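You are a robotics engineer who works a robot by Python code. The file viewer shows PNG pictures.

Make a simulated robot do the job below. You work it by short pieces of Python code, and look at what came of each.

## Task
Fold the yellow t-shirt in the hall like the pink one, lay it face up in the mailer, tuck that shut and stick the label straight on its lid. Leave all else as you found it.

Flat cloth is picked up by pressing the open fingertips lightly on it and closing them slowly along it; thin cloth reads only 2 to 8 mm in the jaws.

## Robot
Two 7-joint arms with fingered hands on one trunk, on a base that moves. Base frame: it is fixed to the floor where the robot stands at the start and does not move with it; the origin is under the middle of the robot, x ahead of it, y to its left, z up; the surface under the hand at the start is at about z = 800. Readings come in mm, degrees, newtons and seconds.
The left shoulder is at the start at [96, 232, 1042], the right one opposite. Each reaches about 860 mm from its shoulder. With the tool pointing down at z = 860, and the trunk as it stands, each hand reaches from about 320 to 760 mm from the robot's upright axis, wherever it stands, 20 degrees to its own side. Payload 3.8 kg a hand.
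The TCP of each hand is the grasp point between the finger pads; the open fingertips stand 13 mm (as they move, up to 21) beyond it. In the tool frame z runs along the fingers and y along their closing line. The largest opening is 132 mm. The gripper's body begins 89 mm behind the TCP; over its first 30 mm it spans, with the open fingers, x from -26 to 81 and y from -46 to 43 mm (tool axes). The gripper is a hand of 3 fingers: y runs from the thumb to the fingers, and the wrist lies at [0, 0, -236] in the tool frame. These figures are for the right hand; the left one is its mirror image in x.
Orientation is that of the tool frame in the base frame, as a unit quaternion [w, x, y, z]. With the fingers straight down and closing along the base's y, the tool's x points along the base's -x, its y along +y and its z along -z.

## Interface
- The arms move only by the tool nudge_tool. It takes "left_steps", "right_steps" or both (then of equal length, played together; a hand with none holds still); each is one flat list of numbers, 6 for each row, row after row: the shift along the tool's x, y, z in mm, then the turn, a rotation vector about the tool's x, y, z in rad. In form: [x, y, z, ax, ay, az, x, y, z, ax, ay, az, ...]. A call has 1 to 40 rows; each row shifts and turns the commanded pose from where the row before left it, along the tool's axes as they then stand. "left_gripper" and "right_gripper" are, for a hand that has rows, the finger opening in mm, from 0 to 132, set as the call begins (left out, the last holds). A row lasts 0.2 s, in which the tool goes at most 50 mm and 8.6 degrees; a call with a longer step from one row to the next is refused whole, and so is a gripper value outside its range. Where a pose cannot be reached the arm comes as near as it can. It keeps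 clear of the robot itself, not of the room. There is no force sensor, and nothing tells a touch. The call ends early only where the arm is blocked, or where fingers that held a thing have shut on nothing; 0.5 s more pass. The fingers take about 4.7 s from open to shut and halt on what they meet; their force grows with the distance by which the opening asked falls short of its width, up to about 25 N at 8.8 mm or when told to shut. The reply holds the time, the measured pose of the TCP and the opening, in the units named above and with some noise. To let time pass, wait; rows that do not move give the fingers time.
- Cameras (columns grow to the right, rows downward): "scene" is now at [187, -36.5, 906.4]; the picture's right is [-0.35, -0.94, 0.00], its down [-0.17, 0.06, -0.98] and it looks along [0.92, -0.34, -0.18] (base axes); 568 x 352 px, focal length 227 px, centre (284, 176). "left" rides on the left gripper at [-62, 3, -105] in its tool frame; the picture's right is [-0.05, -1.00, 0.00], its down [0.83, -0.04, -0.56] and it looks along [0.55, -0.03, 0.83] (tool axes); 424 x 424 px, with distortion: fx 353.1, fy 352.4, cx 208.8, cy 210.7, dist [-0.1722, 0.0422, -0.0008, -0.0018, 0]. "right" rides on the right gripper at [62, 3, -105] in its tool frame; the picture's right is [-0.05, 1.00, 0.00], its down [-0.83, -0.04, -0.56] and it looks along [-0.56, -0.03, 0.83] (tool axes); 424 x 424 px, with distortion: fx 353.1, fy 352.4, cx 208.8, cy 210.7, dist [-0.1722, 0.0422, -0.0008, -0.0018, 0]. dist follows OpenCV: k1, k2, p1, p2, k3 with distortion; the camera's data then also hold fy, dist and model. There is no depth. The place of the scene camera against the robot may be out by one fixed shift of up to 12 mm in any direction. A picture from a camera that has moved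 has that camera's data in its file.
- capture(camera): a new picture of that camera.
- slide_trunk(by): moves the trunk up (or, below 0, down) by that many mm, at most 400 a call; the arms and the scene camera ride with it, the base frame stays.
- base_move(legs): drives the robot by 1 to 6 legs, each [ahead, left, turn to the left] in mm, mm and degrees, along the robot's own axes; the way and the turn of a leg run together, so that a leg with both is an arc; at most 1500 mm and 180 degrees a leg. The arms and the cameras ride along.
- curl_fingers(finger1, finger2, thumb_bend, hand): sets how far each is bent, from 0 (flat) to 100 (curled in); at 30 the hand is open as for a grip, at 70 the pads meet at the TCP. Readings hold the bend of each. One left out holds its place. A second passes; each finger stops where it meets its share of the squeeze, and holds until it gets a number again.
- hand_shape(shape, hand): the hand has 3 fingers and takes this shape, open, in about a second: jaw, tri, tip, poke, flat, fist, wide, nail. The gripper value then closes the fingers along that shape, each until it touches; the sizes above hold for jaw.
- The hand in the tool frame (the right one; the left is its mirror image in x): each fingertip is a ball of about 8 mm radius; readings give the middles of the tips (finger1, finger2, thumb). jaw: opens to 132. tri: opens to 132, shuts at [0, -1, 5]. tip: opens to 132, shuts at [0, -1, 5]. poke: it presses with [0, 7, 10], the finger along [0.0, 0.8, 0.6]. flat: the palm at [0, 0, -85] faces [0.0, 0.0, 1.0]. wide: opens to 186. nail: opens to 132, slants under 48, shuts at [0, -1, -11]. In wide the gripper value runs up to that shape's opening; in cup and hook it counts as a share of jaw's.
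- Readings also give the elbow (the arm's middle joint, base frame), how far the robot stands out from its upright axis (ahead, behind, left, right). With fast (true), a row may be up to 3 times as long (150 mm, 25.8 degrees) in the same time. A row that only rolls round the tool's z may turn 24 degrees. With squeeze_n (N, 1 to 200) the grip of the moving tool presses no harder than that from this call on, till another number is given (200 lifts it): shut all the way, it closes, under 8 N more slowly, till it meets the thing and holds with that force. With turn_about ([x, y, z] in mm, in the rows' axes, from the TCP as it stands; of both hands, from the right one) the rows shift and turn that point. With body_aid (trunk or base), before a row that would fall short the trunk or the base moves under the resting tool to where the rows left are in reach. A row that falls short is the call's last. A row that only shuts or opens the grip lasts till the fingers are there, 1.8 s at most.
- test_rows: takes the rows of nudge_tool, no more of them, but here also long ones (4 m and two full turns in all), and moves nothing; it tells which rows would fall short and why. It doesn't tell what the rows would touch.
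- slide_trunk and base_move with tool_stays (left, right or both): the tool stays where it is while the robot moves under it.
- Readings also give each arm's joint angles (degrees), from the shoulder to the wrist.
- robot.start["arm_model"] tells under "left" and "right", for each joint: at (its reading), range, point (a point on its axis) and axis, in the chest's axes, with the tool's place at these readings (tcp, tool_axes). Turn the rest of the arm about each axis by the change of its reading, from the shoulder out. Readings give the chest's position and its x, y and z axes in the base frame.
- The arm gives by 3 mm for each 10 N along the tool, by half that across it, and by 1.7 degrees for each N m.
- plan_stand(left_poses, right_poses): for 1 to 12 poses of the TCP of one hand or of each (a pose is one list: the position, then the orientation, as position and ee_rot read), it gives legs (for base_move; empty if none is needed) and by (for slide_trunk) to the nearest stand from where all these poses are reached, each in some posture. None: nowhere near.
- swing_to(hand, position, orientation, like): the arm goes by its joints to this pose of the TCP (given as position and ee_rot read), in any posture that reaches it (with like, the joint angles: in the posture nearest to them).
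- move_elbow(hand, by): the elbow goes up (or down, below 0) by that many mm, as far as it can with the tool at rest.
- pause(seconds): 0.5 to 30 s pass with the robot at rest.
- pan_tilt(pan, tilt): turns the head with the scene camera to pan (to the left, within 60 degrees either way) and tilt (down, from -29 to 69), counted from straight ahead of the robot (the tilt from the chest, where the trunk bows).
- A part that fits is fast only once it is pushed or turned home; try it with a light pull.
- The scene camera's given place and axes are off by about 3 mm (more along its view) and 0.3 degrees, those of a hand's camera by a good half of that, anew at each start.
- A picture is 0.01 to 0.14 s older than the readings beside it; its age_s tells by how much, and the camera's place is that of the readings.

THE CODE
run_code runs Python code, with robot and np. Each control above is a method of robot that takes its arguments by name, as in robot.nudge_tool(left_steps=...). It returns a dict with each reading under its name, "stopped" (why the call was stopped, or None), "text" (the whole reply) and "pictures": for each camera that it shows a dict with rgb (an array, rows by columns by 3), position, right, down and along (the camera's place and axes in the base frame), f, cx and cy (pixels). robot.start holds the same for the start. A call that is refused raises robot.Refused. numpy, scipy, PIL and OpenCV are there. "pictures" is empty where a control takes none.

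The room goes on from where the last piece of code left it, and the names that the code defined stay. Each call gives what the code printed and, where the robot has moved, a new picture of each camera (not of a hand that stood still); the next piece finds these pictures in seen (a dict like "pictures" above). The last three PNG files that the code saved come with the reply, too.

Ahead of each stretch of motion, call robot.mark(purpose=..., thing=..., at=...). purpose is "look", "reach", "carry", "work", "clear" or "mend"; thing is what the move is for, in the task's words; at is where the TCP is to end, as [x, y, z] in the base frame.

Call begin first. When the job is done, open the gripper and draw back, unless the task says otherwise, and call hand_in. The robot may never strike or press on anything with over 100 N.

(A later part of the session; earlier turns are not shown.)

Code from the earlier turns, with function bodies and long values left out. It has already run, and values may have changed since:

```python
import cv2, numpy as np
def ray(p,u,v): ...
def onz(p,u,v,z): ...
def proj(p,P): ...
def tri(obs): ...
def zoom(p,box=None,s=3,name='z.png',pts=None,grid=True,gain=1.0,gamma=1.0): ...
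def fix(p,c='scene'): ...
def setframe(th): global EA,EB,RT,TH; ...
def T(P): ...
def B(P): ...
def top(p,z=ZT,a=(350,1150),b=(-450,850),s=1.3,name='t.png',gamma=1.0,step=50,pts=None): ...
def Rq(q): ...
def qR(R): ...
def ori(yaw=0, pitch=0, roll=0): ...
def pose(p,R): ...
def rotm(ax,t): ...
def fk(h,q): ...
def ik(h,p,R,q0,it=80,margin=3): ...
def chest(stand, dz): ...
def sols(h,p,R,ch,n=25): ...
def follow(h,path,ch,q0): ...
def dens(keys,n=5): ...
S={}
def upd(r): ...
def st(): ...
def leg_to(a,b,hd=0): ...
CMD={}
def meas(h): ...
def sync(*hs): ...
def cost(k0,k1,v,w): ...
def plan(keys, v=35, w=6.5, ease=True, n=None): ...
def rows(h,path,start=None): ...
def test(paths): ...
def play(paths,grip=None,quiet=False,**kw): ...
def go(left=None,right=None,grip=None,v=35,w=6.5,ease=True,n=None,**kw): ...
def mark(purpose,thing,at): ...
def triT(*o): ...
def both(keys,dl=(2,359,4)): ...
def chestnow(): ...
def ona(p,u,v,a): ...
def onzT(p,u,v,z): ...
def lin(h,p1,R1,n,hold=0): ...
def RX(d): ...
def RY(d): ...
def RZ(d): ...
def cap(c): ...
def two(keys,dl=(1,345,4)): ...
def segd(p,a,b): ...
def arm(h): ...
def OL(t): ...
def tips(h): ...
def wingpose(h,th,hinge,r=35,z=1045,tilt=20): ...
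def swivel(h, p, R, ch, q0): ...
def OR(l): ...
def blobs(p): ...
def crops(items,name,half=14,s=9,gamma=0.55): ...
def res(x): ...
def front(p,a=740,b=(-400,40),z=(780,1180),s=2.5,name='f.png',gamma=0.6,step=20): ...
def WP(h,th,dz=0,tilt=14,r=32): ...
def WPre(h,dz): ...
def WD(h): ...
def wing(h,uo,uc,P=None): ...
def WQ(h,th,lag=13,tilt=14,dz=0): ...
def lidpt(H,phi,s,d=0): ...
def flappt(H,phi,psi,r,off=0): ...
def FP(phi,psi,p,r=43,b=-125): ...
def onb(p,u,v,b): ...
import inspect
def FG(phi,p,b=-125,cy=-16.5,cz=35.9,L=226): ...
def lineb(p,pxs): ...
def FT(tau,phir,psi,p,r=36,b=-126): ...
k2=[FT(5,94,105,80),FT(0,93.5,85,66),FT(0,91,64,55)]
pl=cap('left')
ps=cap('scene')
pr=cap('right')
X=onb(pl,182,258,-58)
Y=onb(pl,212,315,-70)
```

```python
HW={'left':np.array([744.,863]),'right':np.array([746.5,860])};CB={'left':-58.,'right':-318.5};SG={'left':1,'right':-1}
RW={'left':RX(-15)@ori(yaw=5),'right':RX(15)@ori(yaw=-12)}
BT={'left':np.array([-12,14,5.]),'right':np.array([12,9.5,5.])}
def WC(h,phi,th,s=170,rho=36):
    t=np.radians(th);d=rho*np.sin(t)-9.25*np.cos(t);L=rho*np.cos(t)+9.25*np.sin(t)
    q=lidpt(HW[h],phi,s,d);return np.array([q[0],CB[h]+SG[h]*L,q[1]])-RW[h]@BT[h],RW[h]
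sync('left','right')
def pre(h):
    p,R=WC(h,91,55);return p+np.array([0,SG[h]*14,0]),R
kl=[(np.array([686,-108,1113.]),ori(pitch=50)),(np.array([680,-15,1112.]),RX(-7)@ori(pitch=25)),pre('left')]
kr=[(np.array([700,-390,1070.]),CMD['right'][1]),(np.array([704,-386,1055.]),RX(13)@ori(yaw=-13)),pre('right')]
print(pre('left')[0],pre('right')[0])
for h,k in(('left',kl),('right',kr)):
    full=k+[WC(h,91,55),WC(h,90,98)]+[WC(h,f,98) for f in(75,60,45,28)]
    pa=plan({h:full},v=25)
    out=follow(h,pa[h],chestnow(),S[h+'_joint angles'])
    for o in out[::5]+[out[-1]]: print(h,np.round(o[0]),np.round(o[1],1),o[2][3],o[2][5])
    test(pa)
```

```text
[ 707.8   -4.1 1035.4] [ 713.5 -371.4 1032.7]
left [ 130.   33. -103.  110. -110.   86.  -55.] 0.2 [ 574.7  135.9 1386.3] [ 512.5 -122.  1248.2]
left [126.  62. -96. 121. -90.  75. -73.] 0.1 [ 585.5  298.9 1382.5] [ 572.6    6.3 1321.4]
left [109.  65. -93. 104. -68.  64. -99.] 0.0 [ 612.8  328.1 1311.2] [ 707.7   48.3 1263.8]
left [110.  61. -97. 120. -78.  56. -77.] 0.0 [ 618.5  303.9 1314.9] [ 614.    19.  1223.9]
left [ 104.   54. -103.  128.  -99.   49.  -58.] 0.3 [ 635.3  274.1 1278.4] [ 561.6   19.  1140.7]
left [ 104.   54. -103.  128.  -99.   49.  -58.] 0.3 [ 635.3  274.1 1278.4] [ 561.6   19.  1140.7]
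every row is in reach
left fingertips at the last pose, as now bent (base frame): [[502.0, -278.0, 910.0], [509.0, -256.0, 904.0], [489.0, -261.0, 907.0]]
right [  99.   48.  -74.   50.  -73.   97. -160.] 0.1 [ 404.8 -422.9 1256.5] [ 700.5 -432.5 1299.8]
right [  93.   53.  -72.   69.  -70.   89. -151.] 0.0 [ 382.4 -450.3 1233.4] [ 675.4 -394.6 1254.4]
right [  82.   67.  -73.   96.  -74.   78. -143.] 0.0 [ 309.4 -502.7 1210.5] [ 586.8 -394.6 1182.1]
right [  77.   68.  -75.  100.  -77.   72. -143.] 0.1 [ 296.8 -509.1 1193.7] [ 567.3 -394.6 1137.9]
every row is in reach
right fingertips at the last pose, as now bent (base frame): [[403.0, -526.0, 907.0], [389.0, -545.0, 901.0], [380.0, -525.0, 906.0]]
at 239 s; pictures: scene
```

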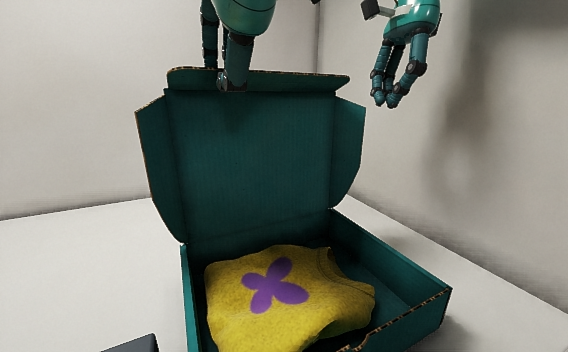

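```python
c0,Rc0=chestnow();print(c0,Rc0)
b0=np.array([219.6,14.7,0]);h0=-19.8
def chestat(a,b,hd,dz=0):
    Rz=RZ(hd-h0);return np.array([a,b,dz])+Rz@(c0-b0),Rz@Rc0
def headat(a,b,hd,dz=0):
    return np.array([a,b,dz])+RZ(hd-h0)@(np.array([408,-61,1077.])-b0)
def WCp(h,phi,th,pitch,s=170,rho=36):
    t=np.radians(th);d=rho*np.sin(t)-9.25*np.cos(t);L=rho*np.cos(t)+9.25*np.sin(t)
    R=RX(-SG[h]*15)@RY(-pitch)@ori(yaw={'left':5,'right':-10}[h])
    q=lidpt(HW[h],phi,s,d);return np.array([q[0],CB[h]+SG[h]*L,q[1]])-R@BT[h],R
def pre(h):
    p,R=WCp(h,91,55,20);return p+np.array([0,SG[h]*14,0]),R
def wingkeys(h): return [pre(h),WCp(h,90,98,20),WCp(h,75,98,15),WCp(h,60,98,10),WCp(h,45,98,5),WCp(h,28,98,0)]
tuckR=[(np.array([530,-330,985.]),ori(pitch=15)),(np.array([500,-186,965.]),ori(pitch=25)),(np.array([530,-186,915.]),ori(pitch=25)),(np.array([535,-186,872.]),ori(pitch=0))]
backL=[(np.array([660,-20,930.]),RX(-20)@ori(yaw=-20,pitch=0)),(np.array([775,-130,900.]),RX(-25)@RY(-10)@ori(yaw=-90)),(np.array([775,-180,840.]),RX(-25)@RY(-10)@ori(yaw=-90))]
for stand in [(100,15,-19.8),(60,15,-19.8),(80,30,-19.8),(100,10,-28),(70,0,-25),(90,40,-25)]:
    ch=chestat(*stand);hd=headat(*stand);print('stand',stand,'head',hd)
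    for h,ks in(('right',wingkeys('right')+tuckR),('left',wingkeys('left')+backL)):
        path=dens([CMD[h]]+ks,4)
        out=follow(h,path,ch,S[h+'_joint angles'])[3:]
        el=np.array([o[2][3] for o in out]);wr=np.array([o[2][5] for o in out]);q=np.array([o[0] for o in out])
        print(' ',h,'maxerr',round(max(o[1] for o in out),1),'elb b',el[:,1].min().round(),el[:,1].max().round(),'head d',np.linalg.norm(wr-hd,axis=1).min().round(),'qmin',q.min(0).round(),'qmax',q.max(0).round())
```

```text
[ 204.4   24.2 1183.4] [[ 0.9  0.3  0.1]
 [-0.3  0.9 -0. ]
 [-0.1  0.   1. ]]
stand (100, 15, -19.8) head [ 288.4  -60.7 1077. ]
  right maxerr 27.2 elb b -488.0 -373.0 head d 194.0 qmin [  76.   33.  -70.   35. -124.   75. -168.] qmax [  92.   60.  -55.  121.  -87.   87. -112.]
  left maxerr 143.7 elb b 159.0 314.0 head d 291.0 qmin [  93.   29. -111.   65. -104.   24. -166.] qmax [111.  63. -92. 107. -70.  56. -87.]
stand (60, 15, -19.8) head [ 248.4  -60.7 1077. ]
  right maxerr 58.1 elb b -467.0 -354.0 head d 222.0 qmin [  77.   27.  -75.   32. -122.   68. -169.] qmax [  96.   54.  -56.  112.  -77.   88. -117.]
  left maxerr 99.0 elb b 143.0 298.0 head d 329.0 qmin [  91.   27. -139.   59. -100.   17. -165.] qmax [118.  59. -89.  98. -66.  59. -96.]
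stand (80, 30, -19.8) head [ 268.4  -45.7 1077. ]
  right maxerr 43.0 elb b -467.0 -357.0 head d 217.0 qmin [  75.   32.  -69.   35. -123.   72. -168.] qmax [  91.   58.  -56.  117.  -87.   88. -116.]
  left maxerr 94.2 elb b 162.0 309.0 head d 307.0 qmin [  92.   27. -114.   62. -108.   21. -160.] qmax [110.  59. -89. 101. -69.  57. -90.]
stand (100, 10, -28) head [ 275.7  -91.8 1077. ]
  right maxerr 34.2 elb b -468.0 -344.0 head d 185.0 qmin [  79.   21.  -71.   29. -123.   74. -169.] qmax [  96.   47.  -57.  114.  -88.   89. -117.]
  left maxerr 63.6 elb b 169.0 318.0 head d 313.0 qmin [  87.   42. -107.   72. -108.   32. -169.] qmax [114.  75. -92. 116. -70.  55. -81.]
stand (70, 0, -25) head [ 250.8  -92.5 1077. ]
  right maxerr 51.9 elb b -468.0 -349.0 head d 203.0 qmin [  80.   20.  -71.   30. -122.   70. -169.] qmax [  95.   46.  -57.  109.  -89.   88. -117.]
  left maxerr 117.6 elb b 164.0 304.0 head d 336.0 qmin [  85.   39. -126.   69. -115.   25. -161.] qmax [111.  70. -83. 108. -66.  55. -91.]
stand (90, 40, -25) head [ 270.8  -52.5 1077. ]
  right maxerr 81.1 elb b -449.0 -348.0 head d 211.0 qmin [  76.   27.  -82.   35. -122.   66. -169.] qmax [  97.   52.  -56.  114.  -70.   90. -120.]
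  left maxerr 77.3 elb b 113.0 319.0 head d 306.0 qmin [  84.   24. -142.   65. -111.    2. -154.] qmax [113.  66. -82. 107. -70.  57. -84.]
at 239 s; pictures: none, as the robot has not moved
```

```python
st()
def pre(h):
    p,R=WCp(h,91,55,0);return p+np.array([0,SG[h]*14,0]),R
def wk1(h): return [pre(h),WCp(h,90,98,0),WCp(h,80,98,-2),WCp(h,70,98,-5)]
def wk2(h): return [WCp(h,56,98,-5),WCp(h,42,98,-5),WCp(h,28,98,-5)]
RB=RX(-25)@RY(-8)@ori(yaw=90)
backL=[(np.array([660,-10,930.]),RX(-20)@ori(yaw=45)),(np.array([775,-110,900.]),RB),(np.array([770,-170,840.]),RB)]
def rep(h,out,hd):
    el=np.array([o[2][3] for o in out]);wr=np.array([o[2][5] for o in out]);q=np.array([o[0] for o in out])
    print(' ',h,'maxerr',round(max(o[1] for o in out),1),'elb b',el[:,1].min().round(),el[:,1].max().round(),'head d',np.linalg.norm(wr-hd,axis=1).min().round(),'qmin',q.min(0).round(),'qmax',q.max(0).round())
Q1={}
for h in('right','left'):
    out=follow(h,dens([CMD[h]]+wk1(h),4),chestnow(),S[h+'_joint angles']);rep(h,out,headat(219.6,14.7,-19.8));Q1[h]=out[-1][0]
for stand in [(100,15,-19.8),(70,15,-19.8),(80,30,-19.8),(100,10,-28),(70,0,-25),(90,40,-25)]:
    ch=chestat(*stand);hd=headat(*stand);print('stand',stand,'head',hd)
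    for h,ks in(('right',wk2('right')+tuckR),('left',wk2('left')+backL)):
        path=dens([wk1(h)[-1]]*2+ks,4)
        rep(h,follow(h,path,ch,Q1[h])[3:],hd)
```

```text
left [ 711.4 -125.6 1105. ] z [0.82, 0.0, -0.58] y [0.58, -0.0, 0.82] w 0.0 elb [ 575.4  131.3 1381.9] q [129.4, 31.7, -104.3, 108.9, -111.7, 85.6, -54.9]
right [ 699.6 -392.1 1074.7] z [-0.0, 0.17, -0.98] y [0.97, -0.25, -0.04] w 3.3 elb [ 404.7 -421.6 1261. ] q [99.5, 47.9, -74.1, 49.5, -73.2, 97.6, -160.2]
base [219.6  14.7] -19.8 trunk [-481.0, 0.0] t 238.6 stopped None
  right maxerr 0.3 elb b -460.0 -414.0 head d 450.0 qmin [  91.   44.  -74.   46.  -73.   91. -167.] qmax [  98.   55.  -72.   74.  -69.   97. -152.]
  left maxerr 0.2 elb b 192.0 336.0 head d 240.0 qmin [ 108.   43. -101.  104. -105.   61. -100.] qmax [126.  67. -93. 113. -68.  78. -61.]
stand (100, 15, -19.8) head [ 288.4  -60.7 1077. ]
  right maxerr 32.8 elb b -486.0 -365.0 head d 194.0 qmin [  72.   31.  -65.   34. -126.   83. -168.] qmax [  91.   58.  -54.  121.  -89.  100. -114.]
  left maxerr 6.0 elb b 77.0 312.0 head d 312.0 qmin [  87.   11.  -99.   11.  -74.   48. -112.] qmax [104.  59. -92. 101. -54.  69. -49.]
stand (70, 15, -19.8) head [ 258.4  -60.7 1077. ]
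  right maxerr 60.7 elb b -472.0 -342.0 head d 215.0 qmin [  75.   26.  -67.   27. -124.   80. -169.] qmax [  92.   54.  -39.  114.  -90.  102. -117.]
  left maxerr 26.7 elb b 82.0 298.0 head d 340.0 qmin [  87.   15.  -98.   11.  -71.   50. -118.] qmax [103.  57. -92.  95. -50.  72. -59.]
stand (80, 30, -19.8) head [ 268.4  -45.7 1077. ]
  right maxerr 59.2 elb b -466.0 -335.0 head d 217.0 qmin [  73.   27.  -66.   27. -124.   80. -169.] qmax [  92.   57.  -39.  117.  -90.  102. -118.]
  left maxerr 25.5 elb b 99.0 305.0 head d 327.0 qmin [  87.   13.  -98.   11.  -71.   50. -115.] qmax [103.  55. -92.  95. -52.  71. -58.]
stand (100, 10, -28) head [ 275.7  -91.8 1077. ]
  right maxerr 63.9 elb b -467.0 -358.0 head d 185.0 qmin [  78.   21.  -70.   37. -124.   79. -169.] qmax [  91.   47.  -44.  114.  -90.  100. -118.]
  left maxerr 0.3 elb b 132.0 318.0 head d 333.0 qmin [  87.   35. -101.   46.  -78.   42. -108.] qmax [103.  73. -94. 111. -60.  66. -40.]
stand (70, 0, -25) head [ 250.8  -92.5 1077. ]
  right maxerr 71.6 elb b -468.0 -349.0 head d 203.0 qmin [  80.   20.  -71.   32. -122.   77. -163.] qmax [  92.   46.  -39.  109.  -90.  100. -117.]
  left maxerr 3.9 elb b 64.0 302.0 head d 356.0 qmin [  85.   18.  -99.   11.  -73.   49. -115.] qmax [102.  67. -93. 102. -51.  70. -52.]
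stand (90, 40, -25) head [ 270.8  -52.5 1077. ]
  right maxerr 81.9 elb b -449.0 -337.0 head d 211.0 qmin [  76.   25.  -69.   29. -123.   78. -165.] qmax [  91.   52.  -35.  114.  -90.  102. -121.]
  left maxerr 5.6 elb b 84.0 317.0 head d 326.0 qmin [  86.   14. -100.   11.  -74.   47. -110.] qmax [103.  63. -93. 102. -53.  68. -46.]
at 239 s; pictures: none, as the robot has not moved
```

```python
def WCp(h,phi,th,pitch,s=170,rho=36):
    t=np.radians(th);d=rho*np.sin(t)-9.25*np.cos(t);L=rho*np.cos(t)+9.25*np.sin(t)
    R=RX(-SG[h]*16)@RY(-pitch)@ori(yaw={'left':5,'right':-14}[h])
    q=lidpt(HW[h],phi,s,d);return np.array([q[0],CB[h]+SG[h]*L,q[1]])-R@BT[h],R
def wk1(h): return [pre(h),WCp(h,90,98,0),WCp(h,80,98,0),WCp(h,70,98,0)]
def wk2(h): return [WCp(h,56,98,2),WCp(h,42,98,0),WCp(h,28,98,-3)]
for h in('right','left'):
    out=follow(h,dens([CMD[h]]+wk1(h),4),chestnow(),S[h+'_joint angles']);rep(h,out,headat(219.6,14.7,-19.8));Q1[h]=out[-1][0]
for stand in [(150,20,-19.8),(130,25,-22),(120,15,-25),(140,30,-25),(150,10,-30),(120,40,-19.8)]:
    ch=chestat(*stand);hd=headat(*stand);print('stand',stand,'head',hd)
    for h,ks in(('right',wk2('right')+tuckR),('left',wk2('left')+backL)):
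        path=dens([wk1(h)[-1]]*2+ks,4)
        out=follow(h,path,ch,Q1[h])[3:]
        print('  ',h,'err',[round(o[1]) for o in out[::4]],'elb',[round(o[2][3][1]) for o in out[::4]],'j7',[round(o[0][6]) for o in out[::4]],'hd',round(min(np.linalg.norm(o[2][5]-hd) for o in out)))
```

```text
right maxerr 0.3 elb b -475.0 -414.0 head d 440.0 qmin [  89.   44.  -74.   45.  -73.   86. -163.] qmax [  98.   59.  -71.   80.  -70.   97. -146.]
  left maxerr 0.2 elb b 193.0 340.0 head d 240.0 qmin [ 108.   43. -101.  104. -105.   58. -100.] qmax [126.  67. -93. 116. -68.  77. -61.]
stand (150, 20, -19.8) head [ 338.4  -55.7 1077. ]
   right err [0, 0, 0, 0, 0, 0, 0, 0] elb [-415, -453, -465, -465, -501, -463, -452, -409] j7 [-157, -150, -149, -150, -137, -101, -103, -124] hd 168
   left err [0, 0, 0, 0, 0, 0, 0] elb [304, 306, 301, 295, 329, 217, 147] j7 [-97, -86, -82, -82, -64, -33, -37] hd 256
stand (130, 25, -22) head [ 315.4  -57.9 1077. ]
   right err [0, 0, 0, 0, 0, 0, 0, 0] elb [-366, -422, -437, -438, -486, -452, -440, -391] j7 [-166, -156, -154, -155, -141, -105, -108, -130] hd 179
   left err [0, 0, 0, 0, 0, 0, 0] elb [302, 305, 301, 295, 326, 209, 137] j7 [-99, -89, -85, -85, -67, -36, -41] hd 278
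stand (120, 15, -25) head [ 300.8  -77.5 1077. ]
   right err [12, 0, 0, 0, 0, 0, 0, 0] elb [-356, -400, -418, -419, -481, -445, -432, -379] j7 [-164, -158, -155, -156, -144, -115, -118, -134] hd 176
   left err [0, 0, 0, 0, 0, 0, 0] elb [301, 304, 301, 294, 323, 209, 139] j7 [-100, -89, -86, -86, -68, -36, -40] hd 298
stand (140, 30, -25) head [ 320.8  -62.5 1077. ]
   right err [0, 0, 0, 0, 0, 0, 0, 0] elb [-350, -413, -428, -429, -479, -448, -436, -386] j7 [-169, -158, -156, -157, -143, -107, -109, -131] hd 173
   left err [0, 0, 0, 0, 0, 0, 0] elb [306, 306, 301, 294, 331, 221, 153] j7 [-95, -84, -80, -80, -62, -30, -33] hd 275
stand (150, 10, -30) head [ 322.   -97.9 1077. ]
   right err [1, 0, 0, 0, 0, 0, 0, 0] elb [-344, -410, -426, -426, -484, -447, -435, -384] j7 [-169, -156, -154, -155, -143, -114, -118, -133] hd 149
   left err [0, 0, 0, 0, 0, 0, 0] elb [309, 307, 300, 291, 332, 229, 164] j7 [-91, -80, -76, -75, -59, -22, -22] hd 287
stand (120, 40, -19.8) head [ 308.4  -35.7 1077. ]
   right err [0, 0, 0, 0, 0, 0, 0, 0] elb [-345, -409, -424, -425, -478, -448, -436, -386] j7 [-169, -158, -156, -157, -144, -110, -112, -132] hd 200
   left err [0, 0, 0, 0, 0, 0, 3] elb [298, 303, 301, 296, 323, 195, 88] j7 [-102, -92, -88, -89, -70, -43, -58] hd 279
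at 239 s; pictures: none, as the robot has not moved
```

```python
for P0 in (14,18,22):
  def pre(h):
    p,R=WCp(h,91,55,P0);return p+np.array([0,SG[h]*14,0]),R
  def wk(h): return [WCp(h,90,98,P0),WCp(h,75,98,P0*.6),WCp(h,60,98,P0*.25),WCp(h,45,98,0),WCp(h,28,98,-3)]
  for h in('right','left'):
    out=follow(h,dens([CMD[h],pre(h)],6),chestnow(),S[h+'_joint angles']);Q1[h]=out[-1][0]
    if h=='right':print('P0',P0,'elbow now',out[-1][2][3])
  for stand in [(150,25,-21),(140,28,-22),(135,20,-20)]:
    ch=chestat(*stand);hd=headat(*stand)
    for h,ks in(('right',wk('right')+tuckR),):
        path=dens([pre(h)]*2+ks,4)
        out=follow(h,path,ch,Q1[h])[3:]
        print('  ',stand,h,'err',[round(o[1]) for o in out[::4]],'elb',[round(o[2][3][1]) for o in out[::4]],'j7',[round(o[0][6]) for o in out[::4]],'j4',round(out[0][0][3]))
```

```text
P0 14 elbow now [ 359.3 -470.3 1227.7]
   (150, 25, -21) right err [2, 0, 0, 0, 0, 0, 0, 0, 0, 0] elb [-377, -400, -422, -438, -449, -452, -497, -458, -447, -403] j7 [-168, -156, -153, -150, -149, -150, -140, -109, -113, -128] j4 34
   (140, 28, -22) right err [19, 0, 0, 0, 0, 0, 0, 0, 0, 0] elb [-383, -378, -405, -423, -435, -439, -489, -453, -442, -395] j7 [-163, -161, -156, -153, -152, -153, -142, -111, -115, -130] j4 40
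   (135, 20, -20) right err [14, 0, 0, 0, 0, 0, 0, 0, 0, 0] elb [-390, -393, -417, -434, -447, -450, -498, -458, -447, -401] j7 [-163, -158, -154, -151, -150, -151, -140, -109, -113, -129] j4 40
P0 18 elbow now [ 344.8 -480.8 1225.8]
   (150, 25, -21) right err [0, 0, 0, 0, 0, 0, 0, 0, 0, 0] elb [-404, -422, -435, -445, -453, -457, -495, -459, -448, -404] j7 [-164, -154, -152, -152, -151, -152, -139, -102, -104, -126] j4 44
   (140, 28, -22) right err [0, 0, 0, 0, 0, 0, 0, 0, 0, 0] elb [-373, -399, -415, -427, -435, -439, -489, -453, -442, -395] j7 [-169, -156, -154, -153, -152, -153, -142, -111, -115, -130] j4 33
   (135, 20, -20) right err [0, 0, 0, 0, 0, 0, 0, 0, 0, 0] elb [-394, -416, -431, -442, -450, -454, -495, -458, -447, -401] j7 [-166, -155, -153, -152, -152, -152, -139, -102, -105, -127] j4 39
P0 22 elbow now [ 331.  -489.8 1224. ]
   (150, 25, -21) right err [0, 0, 0, 0, 0, 0, 0, 0, 0, 0] elb [-424, -436, -443, -448, -453, -457, -495, -459, -448, -404] j7 [-160, -150, -151, -151, -151, -152, -139, -102, -104, -126] j4 53
   (140, 28, -22) right err [0, 0, 0, 0, 0, 0, 0, 0, 0, 0] elb [-402, -420, -428, -434, -439, -443, -487, -453, -442, -395] j7 [-164, -154, -153, -154, -154, -154, -141, -104, -107, -128] j4 45
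   (135, 20, -20) right err [0, 0, 0, 0, 0, 0, 0, 0, 0, 0] elb [-417, -432, -439, -445, -450, -454, -495, -458, -447, -401] j7 [-161, -151, -151, -152, -152, -152, -139, -102, -105, -127] j4 49
at 239 s; pictures: none, as the robot has not moved
```

```python
sync('left')
mark('clear','mailer front flap',[635,-120,1108])
play({'left':lin('left',CMD['left'][0]+np.array([-3,0,3]),CMD['left'][1],3)},grip={'left':26},quiet=True)
leg=leg_to(140,28,-22);print(leg)
r=upd(robot.base_move(legs=[leg]));sync('left','right');st()
```

```text
[-79.16014040711356, -15.997722482746056, -2.200000000000003]
left [ 623.1 -130.8 1106.6] z [0.82, -0.03, -0.58] y [0.58, -0.02, 0.82] w 27.0 elb [ 499.3  130.9 1384. ] q [129.7, 31.7, -104.0, 109.2, -111.3, 85.9, -54.8]
right [ 604.8 -396.8 1073.9] z [0.0, 0.18, -0.98] y [0.96, -0.29, -0.05] w 3.3 elb [ 308.2 -415.4 1260. ] q [99.5, 47.9, -74.2, 49.4, -73.2, 97.6, -160.3]
base [141.3  30.4] -21.8 trunk [-481.0, 0.0] t 245.4 stopped None
at 245 s; pictures: scene, right, left
```

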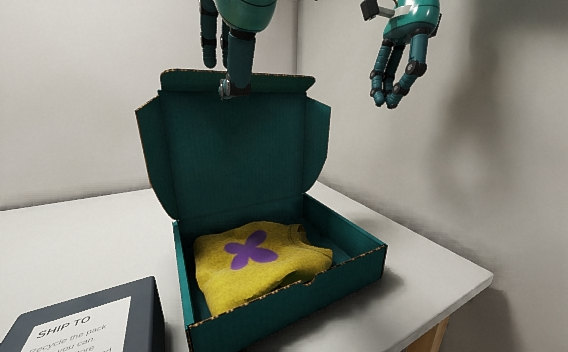

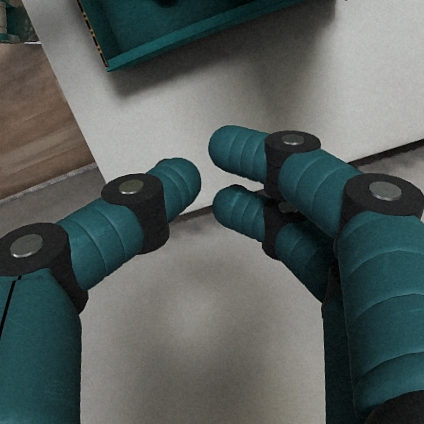

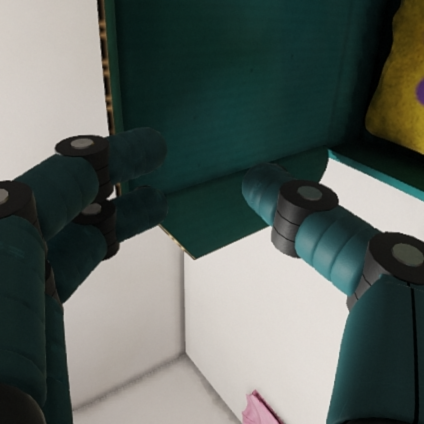

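```python
ps,pr,pl=seen['scene'],seen['right'],seen['left']
print('scene FR',onzT(ps,387,245,860),'FL',onzT(ps,185,328,860),'BR',onzT(ps,304,193,860))
print('right FR',onzT(pr,108,71,860)); print('left hinge',onzT(pl,327,149,863),'wing tip',onzT(pl,195,258,1064))
P0=21
def pre(h):
    p,R=WCp(h,91,55,P0);return p+np.array([0,SG[h]*14,0]),R
kl=[(np.array([650,-25,1095.]),RX(-8)@ori(pitch=35,yaw=3)),pre('left')]
kr=[(np.array([665,-388,1055.]),RX(14)@RY(-12)@ori(yaw=-14)),pre('right')]
print(pre('left')[0],pre('right')[0])
pa=plan({'left':kl,'right':kr},v=28);test(pa)
for p,R in pa['left']: print(p,end=' ')
```

```text
scene FR [ 515.  -330.1  860. ] FL [516.  -39.5 860. ] BR [ 747.2 -325.9  860. ]
right FR [ 518.6 -330.1  860. ]
left hinge [744.1 -54.4 863. ] wing tip [ 694.4  -32.2 1064. ]
[ 707.    -5.7 1029.8] [ 712.2 -369.8 1028.1]
every row is in reach
left fingertips at the last pose, as now bent (base frame): [[663.0, -304.0, 1036.0], [670.0, -282.0, 1029.0], [626.0, -284.0, 1020.0]]
right fingertips at the last pose, as now bent (base frame): [[521.0, -619.0, 1031.0], [507.0, -637.0, 1022.0], [500.0, -616.0, 1022.0]]
[ 623.5 -119.3 1106.5] [ 625.7  -95.8 1105.8] [ 630.9  -68.  1103.8] [ 638.   -45.4 1100.8] [ 646.2  -29.5 1096.9] [ 655.7  -20.3 1090.8] [ 669.2  -13.1 1076.5] [ 686.    -7.9 1056.1] [ 700.1   -5.9 1038.3] [ 707.    -5.7 1029.8]
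at 245 s; pictures: scene
```

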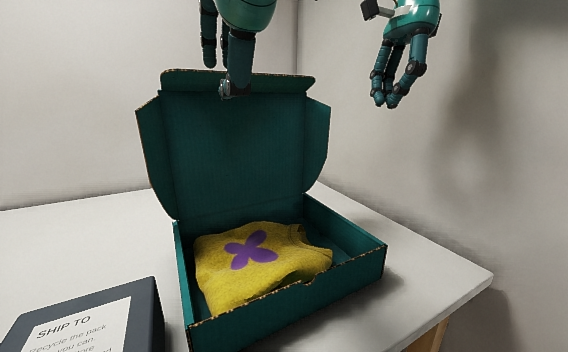

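```python
kl=[(np.array([650,-18,1095.]),RX(-8)@ori(pitch=35,yaw=3)),(pre('left')[0]+np.array([-2,2,0]),pre('left')[1])]
mark('reach','mailer side wings',kl[-1][0])
go(left=kl,right=kr,v=28,grip={'left':12})
pl=cap('left');pr=cap('right')
zoom(pl,None,2,'b.png',gamma=0.6);zoom(pr,None,2,'c.png',gamma=0.6)
```

```text
left [ 704.9   -3.9 1030.5] z [0.36, -0.26, -0.9] y [0.93, 0.18, 0.32] w 12.2 elb [ 538.4  334.3 1320.1] q [111.1, 66.9, -100.6, 107.7, -93.4, 55.4, -83.5]
right [ 712.1 -369.9 1028.5] z [0.36, 0.26, -0.9] y [0.9, -0.33, 0.27] w 3.3 elb [ 330.8 -397.1 1216.8] q [92.8, 40.6, -68.8, 42.3, -74.8, 73.6, -165.6]
base [141.3  30.4] -21.8 trunk [-481.0, 0.0] t 247.8 stopped None
left err [-0.1 -0.3  0.7] 0.2 tips [[-11.8, 14.6, 5.3], [12.0, 14.5, 4.4], [0.2, -15.1, 3.9]]
right err [-0.1 -0.1  0.4] 0.3 tips [[12.1, 8.9, 5.5], [-12.1, 9.2, 4.8], [-0.2, -9.6, 4.1]]
at 248 s; pictures: scene, right, left, b.png, c.png
```

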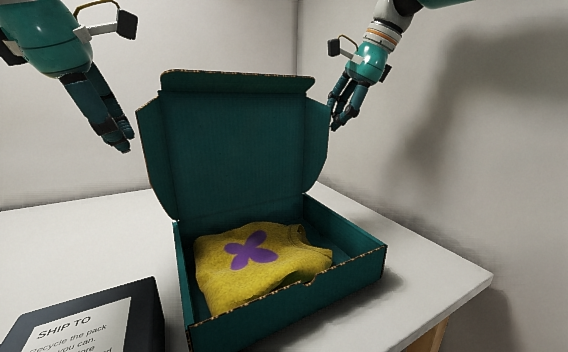

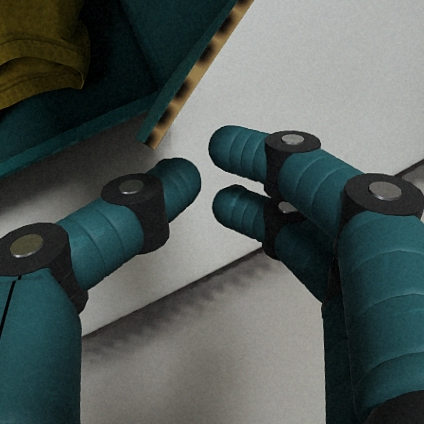

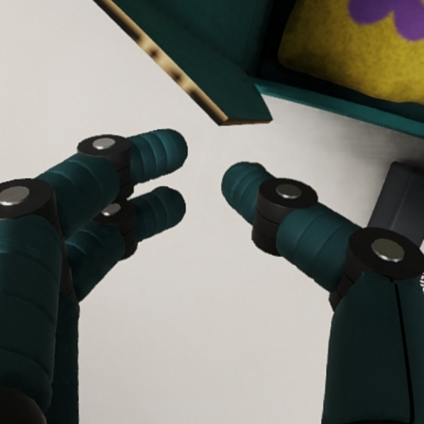

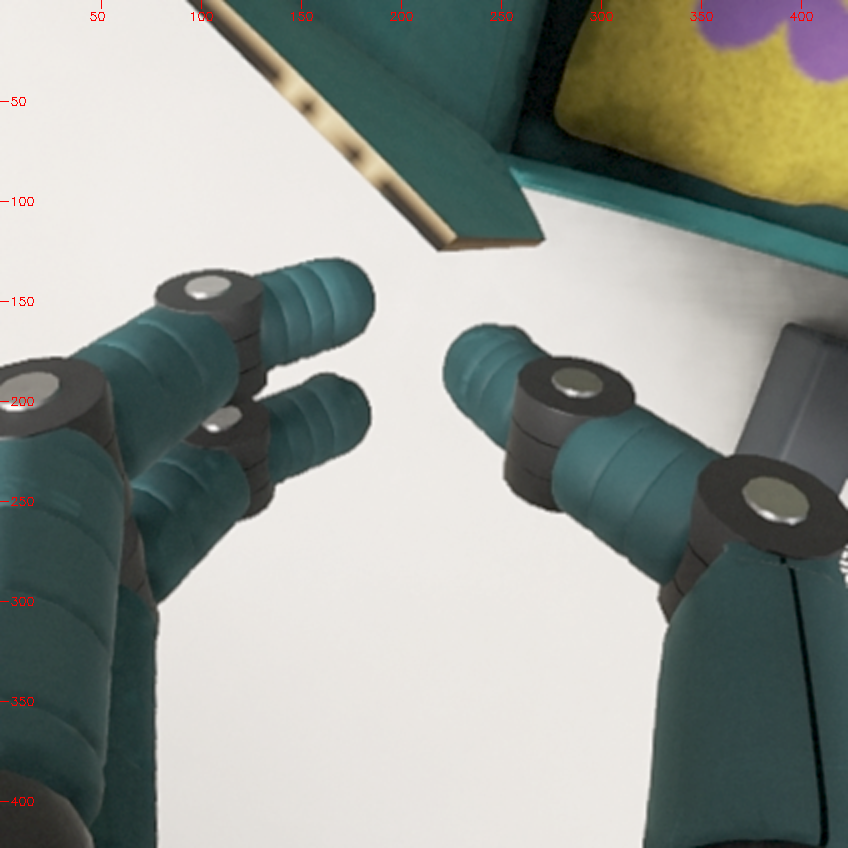

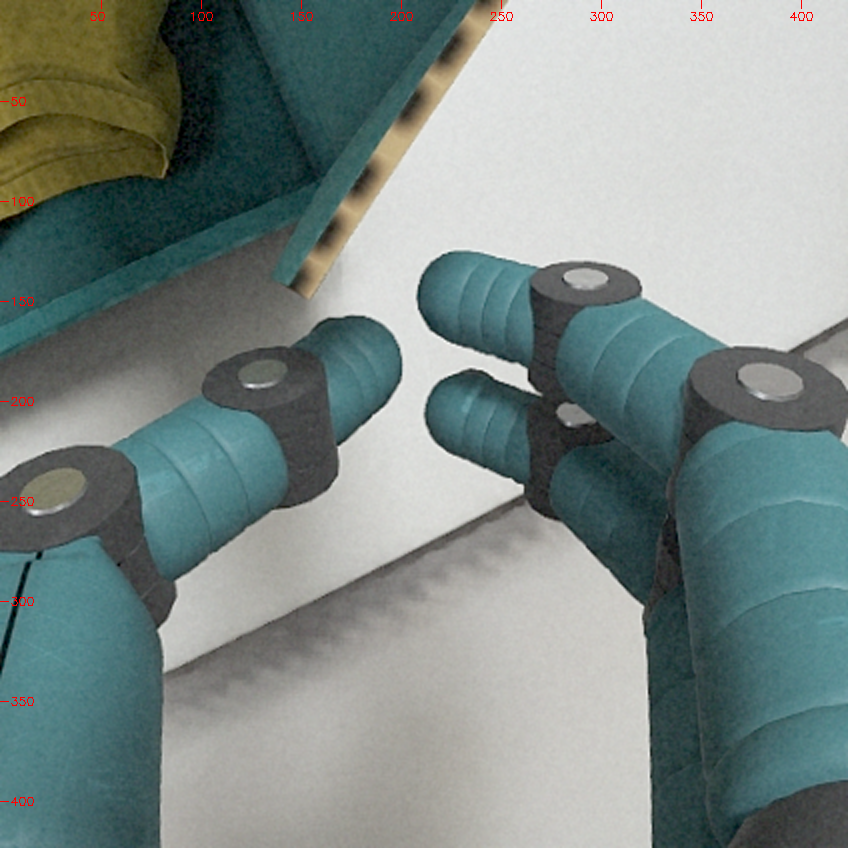

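```python
print('L tip top',onzT(pl,224,121,1064),'L tip low',onzT(pl,271,120,963),'hinge',onzT(pl,252,76,863))
for u,v in [(300,92.5),(400,116),(300,104),(400,131)]: print('L rim',onzT(pl,u,v,863))
print('L top edge at z1075',onzT(pl,100,0,1078))
print('R tip top',onzT(pr,150,144,1061),'R tip low',onzT(pr,136,136,960))
for u,v in [(20,155),(130,103),(20,170),(130,115)]: print('R rim',onzT(pr,u,v,860))
ps=seen['scene']
print('tipL',triT((ps,135,111),(pl,224,121)),'tipR',triT((ps,330,108),(pr,150,144)))
```

```text
L tip top [ 695.5  -29.9 1064. ] L tip low [698.8 -30.6 963. ] hinge [735.5 -57.6 863. ]
L rim [696.3 -54.  863. ]
L rim [620.6 -56.7 863. ]
L rim [694.  -45.7 863. ]
L rim [617.2 -46.4 863. ]
L top edge at z1075 [ 723.7  -49.2 1078. ]
R tip top [ 697.2 -346.4 1061. ] R tip low [ 700.2 -344.3  960. ]
R rim [ 618.4 -321.8  860. ]
R rim [ 711.6 -320.   860. ]
R rim [ 613.1 -331.9  860. ]
R rim [ 707.8 -328.5  860. ]
tipL (array([ 696.3,  -25.1, 1059.8]), [4.6, 4.6]) tipR (array([ 696.9, -347.3, 1057.8]), [0.9, 0.9])
at 248 s; pictures: none, as the robot has not moved
```

```python
CB={'left':-58.5,'right':-317.8}
def wkA(h): return [WCp(h,88.5,55,21),WCp(h,88,76,21),WCp(h,86,99,19),WCp(h,76,99,13),WCp(h,64,99,7)]
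mark('work','mailer side wings and lid',wkA('left')[-1][0])
go(left=wkA('left'),right=wkA('right'),v=[10,8,8,14,16])
pl=cap('left');pr=cap('right');ps=cap('scene')
zoom(ps,(100,60,450,352),3,'a.png',gamma=0.6)
zoom(pl,None,2,'b.png',gamma=0.6);zoom(pr,None,2,'c.png',gamma=0.6)
```

```text
left [ 620.3  -44.  1000.1] z [0.12, -0.27, -0.95] y [0.99, 0.12, 0.1] w 12.6 elb [ 551.2  304.9 1309. ] q [109.5, 61.4, -97.8, 110.1, -82.2, 56.3, -82.8]
right [ 625.9 -330.5  997.9] z [0.13, 0.27, -0.95] y [0.96, -0.27, 0.05] w 3.3 elb [ 298.7 -433.8 1214. ] q [90.4, 49.1, -71.5, 65.1, -73.6, 80.7, -152.7]
base [141.3  30.4] -21.8 trunk [-481.0, 0.0] t 250.9 stopped None
left err [-0.4 -0.2  0.5] 0.2 tips [[-11.9, 12.1, 4.4], [12.0, 14.5, 4.4], [0.2, -15.1, 3.9]]
right err [-0.2  0.7  0.6] 0.4 tips [[12.1, 8.9, 5.5], [-12.1, 9.2, 4.8], [-0.1, -10.7, 3.9]]
at 251 s; pictures: scene, right, left, a.png, b.png, c.png
```

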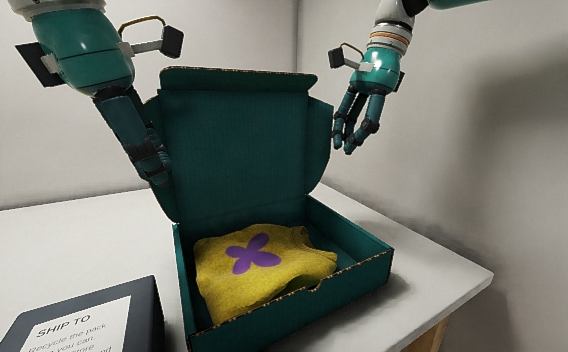

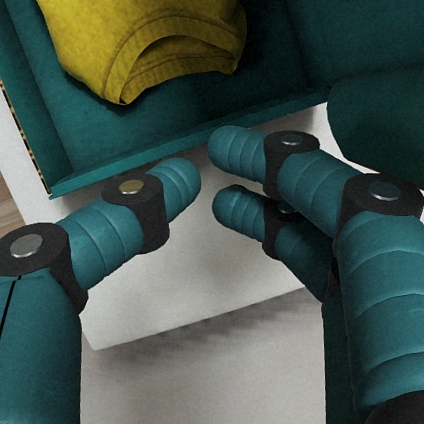

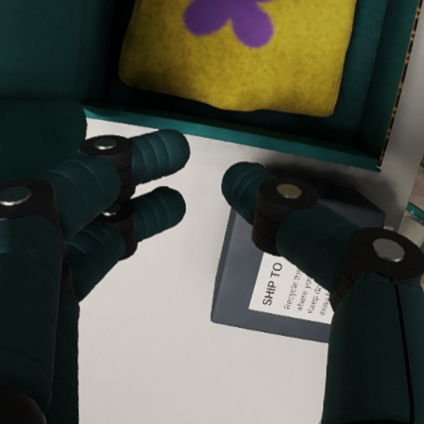

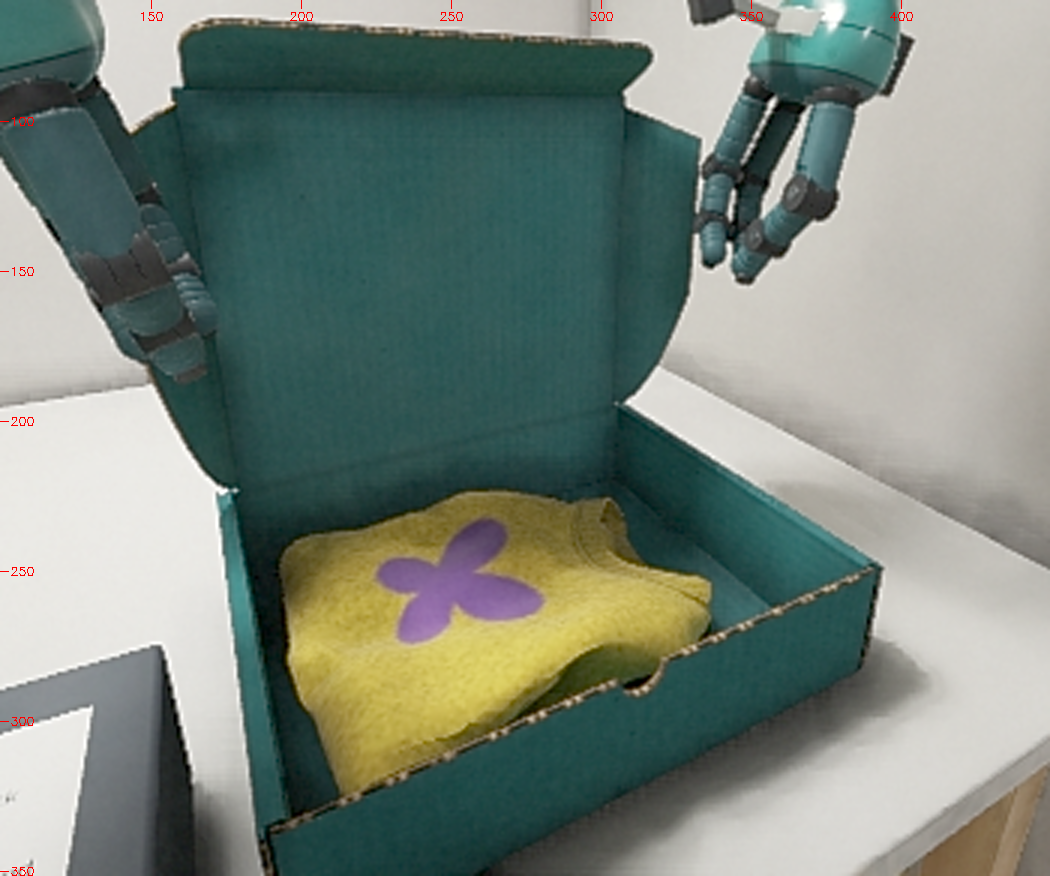

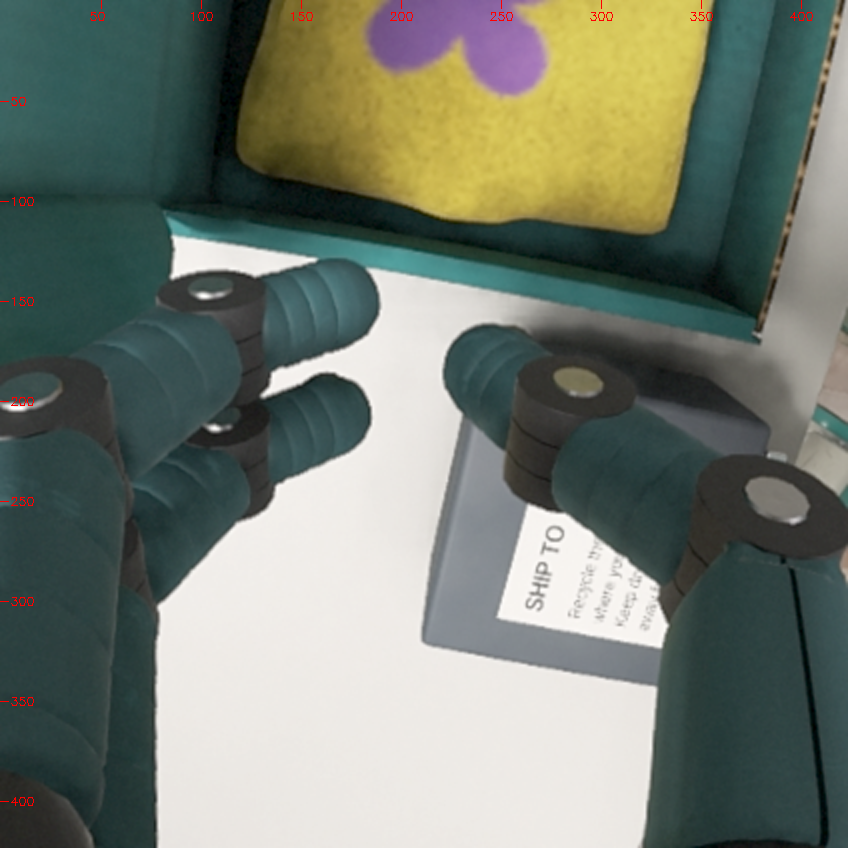

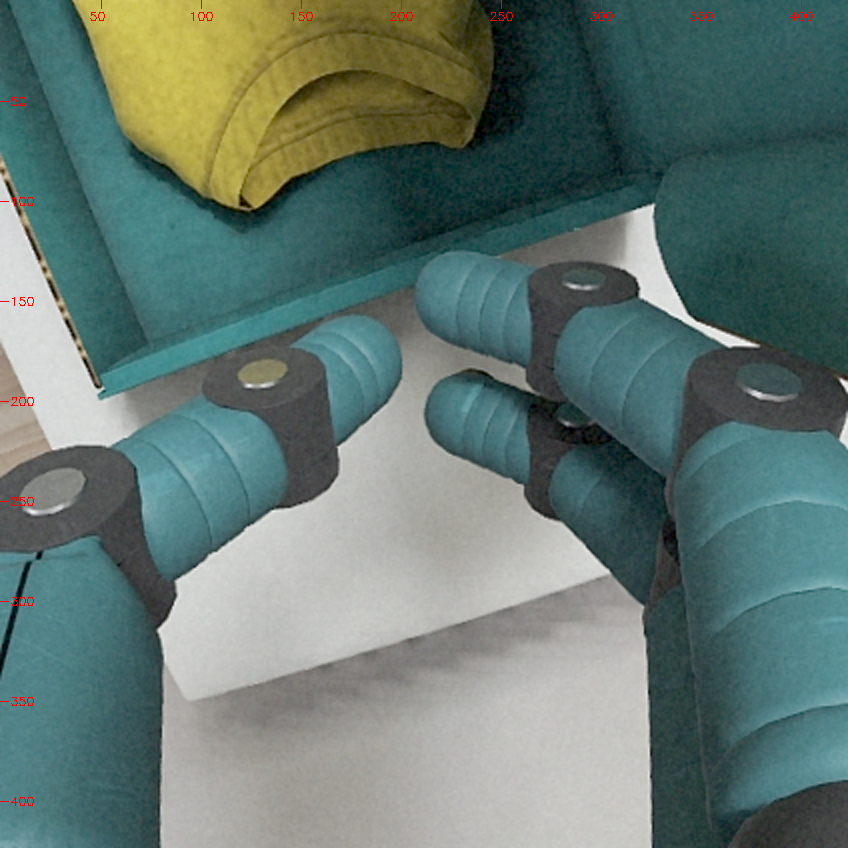

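```python
print('scene FR',onzT(ps,392.5,248,860),'FL',onzT(ps,186,335,860),'BR',onzT(ps,305.5,194,860),'BL',onzT(ps,172.5,225,860))
print('right FR',onzT(pr,49,198,860),'BR',onzT(pr,328,100,860),'left FL',onzT(pl,380,170,863),'BL',onzT(pl,84,115,863))
p0=seen['scene']
zoom(ps,(120,55,350,230),5,'a.png',gamma=0.6)
print('ear R',onb(ps,307.5,90.5,-318),'wing R tip',onzT(ps,333,105.5,1058))
print('prev ear R',onb(ps,306,93,-318))
```

```text
scene FR [ 504.7 -329.8  860. ] FL [506.7 -39.6 860. ] BR [ 738.3 -324.6  860. ] BL [731.9 -38.8 860. ]
right FR [ 502.9 -328.4  860. ] BR [ 724.3 -326.7  860. ] left FL [503.6 -48.6 863. ] BL [725.6 -49.6 863. ]
ear R [ 733.6 -318.  1088.9] wing R tip [ 766.8 -412.6 1058. ]
prev ear R [ 738.9 -318.  1084.3]
at 251 s; pictures: a.png
```

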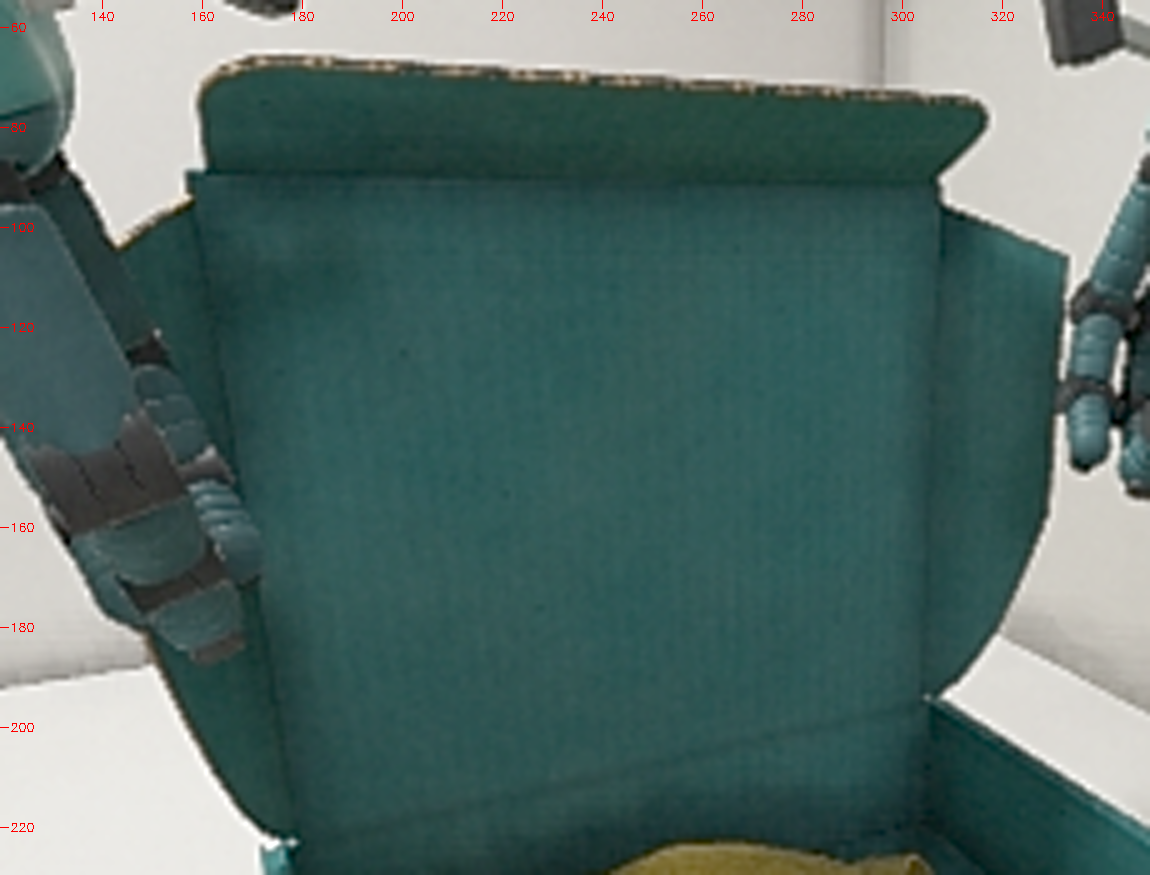

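```python
A=onb(ps,307.5,90.5,-318);Bq=onb(ps,316,75.5,-308);print('flap',A,Bq,np.degrees(np.arctan2(Bq[2]-A[2],A[0]-Bq[0])))
HW={'left':np.array([733.,863]),'right':np.array([735.,860])};CB={'left':-59.,'right':-317.3}
OP=36
def balls(h,op=OP):
    sx=1 if h=='right' else -1
    return np.array([12*sx,8+op/2,5.]),np.array([-12*sx,8+op/2,5.]),np.array([0,-9-op/2,4.])
def RC(h,pitch,yaw,lean=17): return RY(-pitch)@RX(-SG[h]*lean)@ori(yaw=-SG[h]*yaw)
def lidco(h,phi,P):
    f=np.radians(phi);v=P[[0,2]]-HW[h];return np.array([v@[-np.cos(f),np.sin(f)],v@[-np.sin(f),-np.cos(f)],SG[h]*(P[1]-CB[h])])
def CT(h,phi,th,pitch,yaw,s=187,rho=38,out=0):
    t=np.radians(th);d=rho*np.sin(t)-9.25*np.cos(t);L=rho*np.cos(t)+9.25*np.sin(t)+out
    R=RC(h,pitch,yaw);q=lidpt(HW[h],phi,s,d);return np.array([q[0],CB[h]+SG[h]*L,q[1]])-R@balls(h)[2],R
def CF(h,phi,pitch,yaw,s,Lt=3):
    R=RC(h,pitch,yaw);q=lidpt(HW[h],phi,s,-9.25);f1,f2,tb=balls(h)
    P=np.array([q[0],0,q[1]])-R@f1;P[1]=CB[h]+SG[h]*Lt-(R@tb)[1];return P,R
YW={'left':5,'right':3}
def ck(h): return [CT(h,89.5,55,21,YW[h]-10,out=14),CT(h,89.5,55,21,YW[h]-7),CT(h,89.5,76,21,YW[h]-3),CT(h,89.5,97,20,YW[h]),CF(h,80,20,YW[h],200),CF(h,66,20,YW[h],188),CF(h,52,21,YW[h],177),CF(h,40,23,YW[h],167),CF(h,28,26,YW[h],157)]
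for h in('left','right'):
    for (P,R),ph in zip(ck(h),[89.5]*4+[80,66,52,40,28]):
        cam=P+R@np.array([62*(1 if h=='right' else -1),3,-105])
        print(h,ph,P,[lidco(h,ph,P+R@x).round().tolist() for x in balls(h)],'cam',lidco(h,ph,cam).round())
def appr(h):
    p=CMD[h][0];P,R=ck(h)[0]
    return [(np.array([640,P[1]+SG[h]*4,1020.]),RC(h,14,YW[h]-13)),(P,R)]
for h in('left','right'):
    ks=appr(h)+ck(h)[1:]
    out=follow(h,dens([CMD[h]]+ks,4),chestnow(),S[h+'_joint angles'])[3::4]
    print(h,'err',[round(o[1]) for o in out],'elb',[round(o[2][3][1]) for o in out],'j7',[round(o[0][6]) for o in out],'wrist',out[-1][2][5])
    test(plan({h:ks},v=25))
```

```text
flap [ 733.6 -318.  1088.9] [ 692.2 -308.  1112.9] 30.08940117500729
left 89.5 [ 729.5  -12.2 1062.3] [[207.0, -24.0, 36.0], [200.0, -25.0, 59.0], [187.0, 26.0, 43.0]] cam [313.  35.  19.]
left 89.5 [ 729.5  -27.6 1062.8] [[208.0, -23.0, 19.0], [201.0, -25.0, 42.0], [187.0, 26.0, 29.0]] cam [313.  38.   3.]
left 89.5 [ 720.5  -40.6 1063.2] [[208.0, -14.0, 5.0], [202.0, -17.0, 28.0], [187.0, 35.0, 18.0]] cam [312.  52. -10.]
left 89.5 [ 716.3  -55.5 1063.1] [[208.0, -9.0, -12.0], [202.0, -13.0, 11.0], [187.0, 39.0, 5.0]] cam [311.  57. -25.]
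left 80 [ 683.8  -57.1 1053.7] [[200.0, -9.0, -13.0], [193.0, -13.0, 10.0], [187.0, 41.0, 3.0]] cam [313.  38. -27.]
left 66 [ 641.4  -57.1 1030.6] [[188.0, -9.0, -13.0], [181.0, -11.0, 10.0], [188.0, 43.0, 3.0]] cam [309.  10. -27.]
left 52 [607.9 -57.1 999.8] [[177.0, -9.0, -13.0], [170.0, -9.0, 10.0], [188.0, 41.0, 3.0]] cam [299. -18. -27.]
left 40 [587.9 -57.1 968.3] [[167.0, -9.0, -13.0], [160.0, -8.0, 10.0], [187.0, 39.0, 3.0]] cam [286. -39. -27.]
left 28 [576.1 -57.1 934.5] [[157.0, -9.0, -13.0], [150.0, -7.0, 10.0], [184.0, 35.0, 3.0]] cam [269. -57. -27.]
right 89.5 [ 731.5 -365.  1059. ] [[207.0, -25.0, 38.0], [199.0, -24.0, 61.0], [187.0, 26.0, 43.0]] cam [314.  33.  20.]
right 89.5 [ 731.5 -349.6 1059.5] [[207.0, -24.0, 21.0], [200.0, -25.0, 44.0], [187.0, 26.0, 29.0]] cam [313.  36.   4.]
right 89.5 [ 722.6 -336.6 1059.9] [[208.0, -14.0, 6.0], [201.0, -17.0, 29.0], [187.0, 35.0, 18.0]] cam [312.  49.  -9.]
right 89.5 [ 718.4 -321.7 1059.9] [[208.0, -9.0, -10.0], [201.0, -13.0, 13.0], [187.0, 39.0, 5.0]] cam [312.  55. -24.]
right 80 [ 685.3 -320.1 1050.7] [[200.0, -9.0, -11.0], [193.0, -12.0, 12.0], [188.0, 42.0, 3.0]] cam [313.  37. -26.]
right 66 [ 642.9 -320.1 1027.7] [[188.0, -9.0, -11.0], [181.0, -10.0, 12.0], [188.0, 43.0, 3.0]] cam [309.   8. -26.]
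right 52 [ 609.3 -320.1  996.9] [[177.0, -9.0, -11.0], [170.0, -8.0, 12.0], [189.0, 42.0, 3.0]] cam [299. -20. -26.]
right 40 [ 589.4 -320.1  965.3] [[167.0, -9.0, -11.0], [160.0, -7.0, 12.0], [188.0, 39.0, 3.0]] cam [285. -41. -26.]
right 28 [ 577.6 -320.1  931.6] [[157.0, -9.0, -11.0], [151.0, -6.0, 12.0], [185.0, 35.0, 3.0]] cam [269. -59. -26.]
left err [0, 0, 0, 0, 0, 0, 0, 0, 0, 0] elb [345, 331, 317, 308, 294, 298, 298, 289, 276, 259] j7 [-82, -98, -100, -101, -104, -97, -86, -74, -64, -55] wrist [ 477.    12.  1137.7]
every row is in reach
left fingertips at the last pose, as now bent (base frame): [[510.0, -299.0, 939.0], [524.0, -280.0, 934.0], [495.0, -277.0, 924.0]]
right err [0, 29, 29, 28, 28, 13, 0, 0, 0, 0] elb [-444, -398, -398, -405, -404, -422, -448, -471, -483, -489] j7 [-166, -169, -169, -169, -169, -169, -168, -164, -163, -163] wrist [ 478.5 -389.2 1134.9]
right hand would fall short: row 5, 6, 7 (row 5: joint 7 at its end (1 is at the shoulder); short by 16.0 mm and 1.0 degrees; another posture of the arm reaches the last pose; with body_aid the robot looks for a place from which the rows are in reach)
right fingertips at the last pose, as now bent (base frame): [[415.0, -514.0, 934.0], [409.0, -537.0, 929.0], [395.0, -520.0, 923.0]]
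at 251 s; pictures: scene
```

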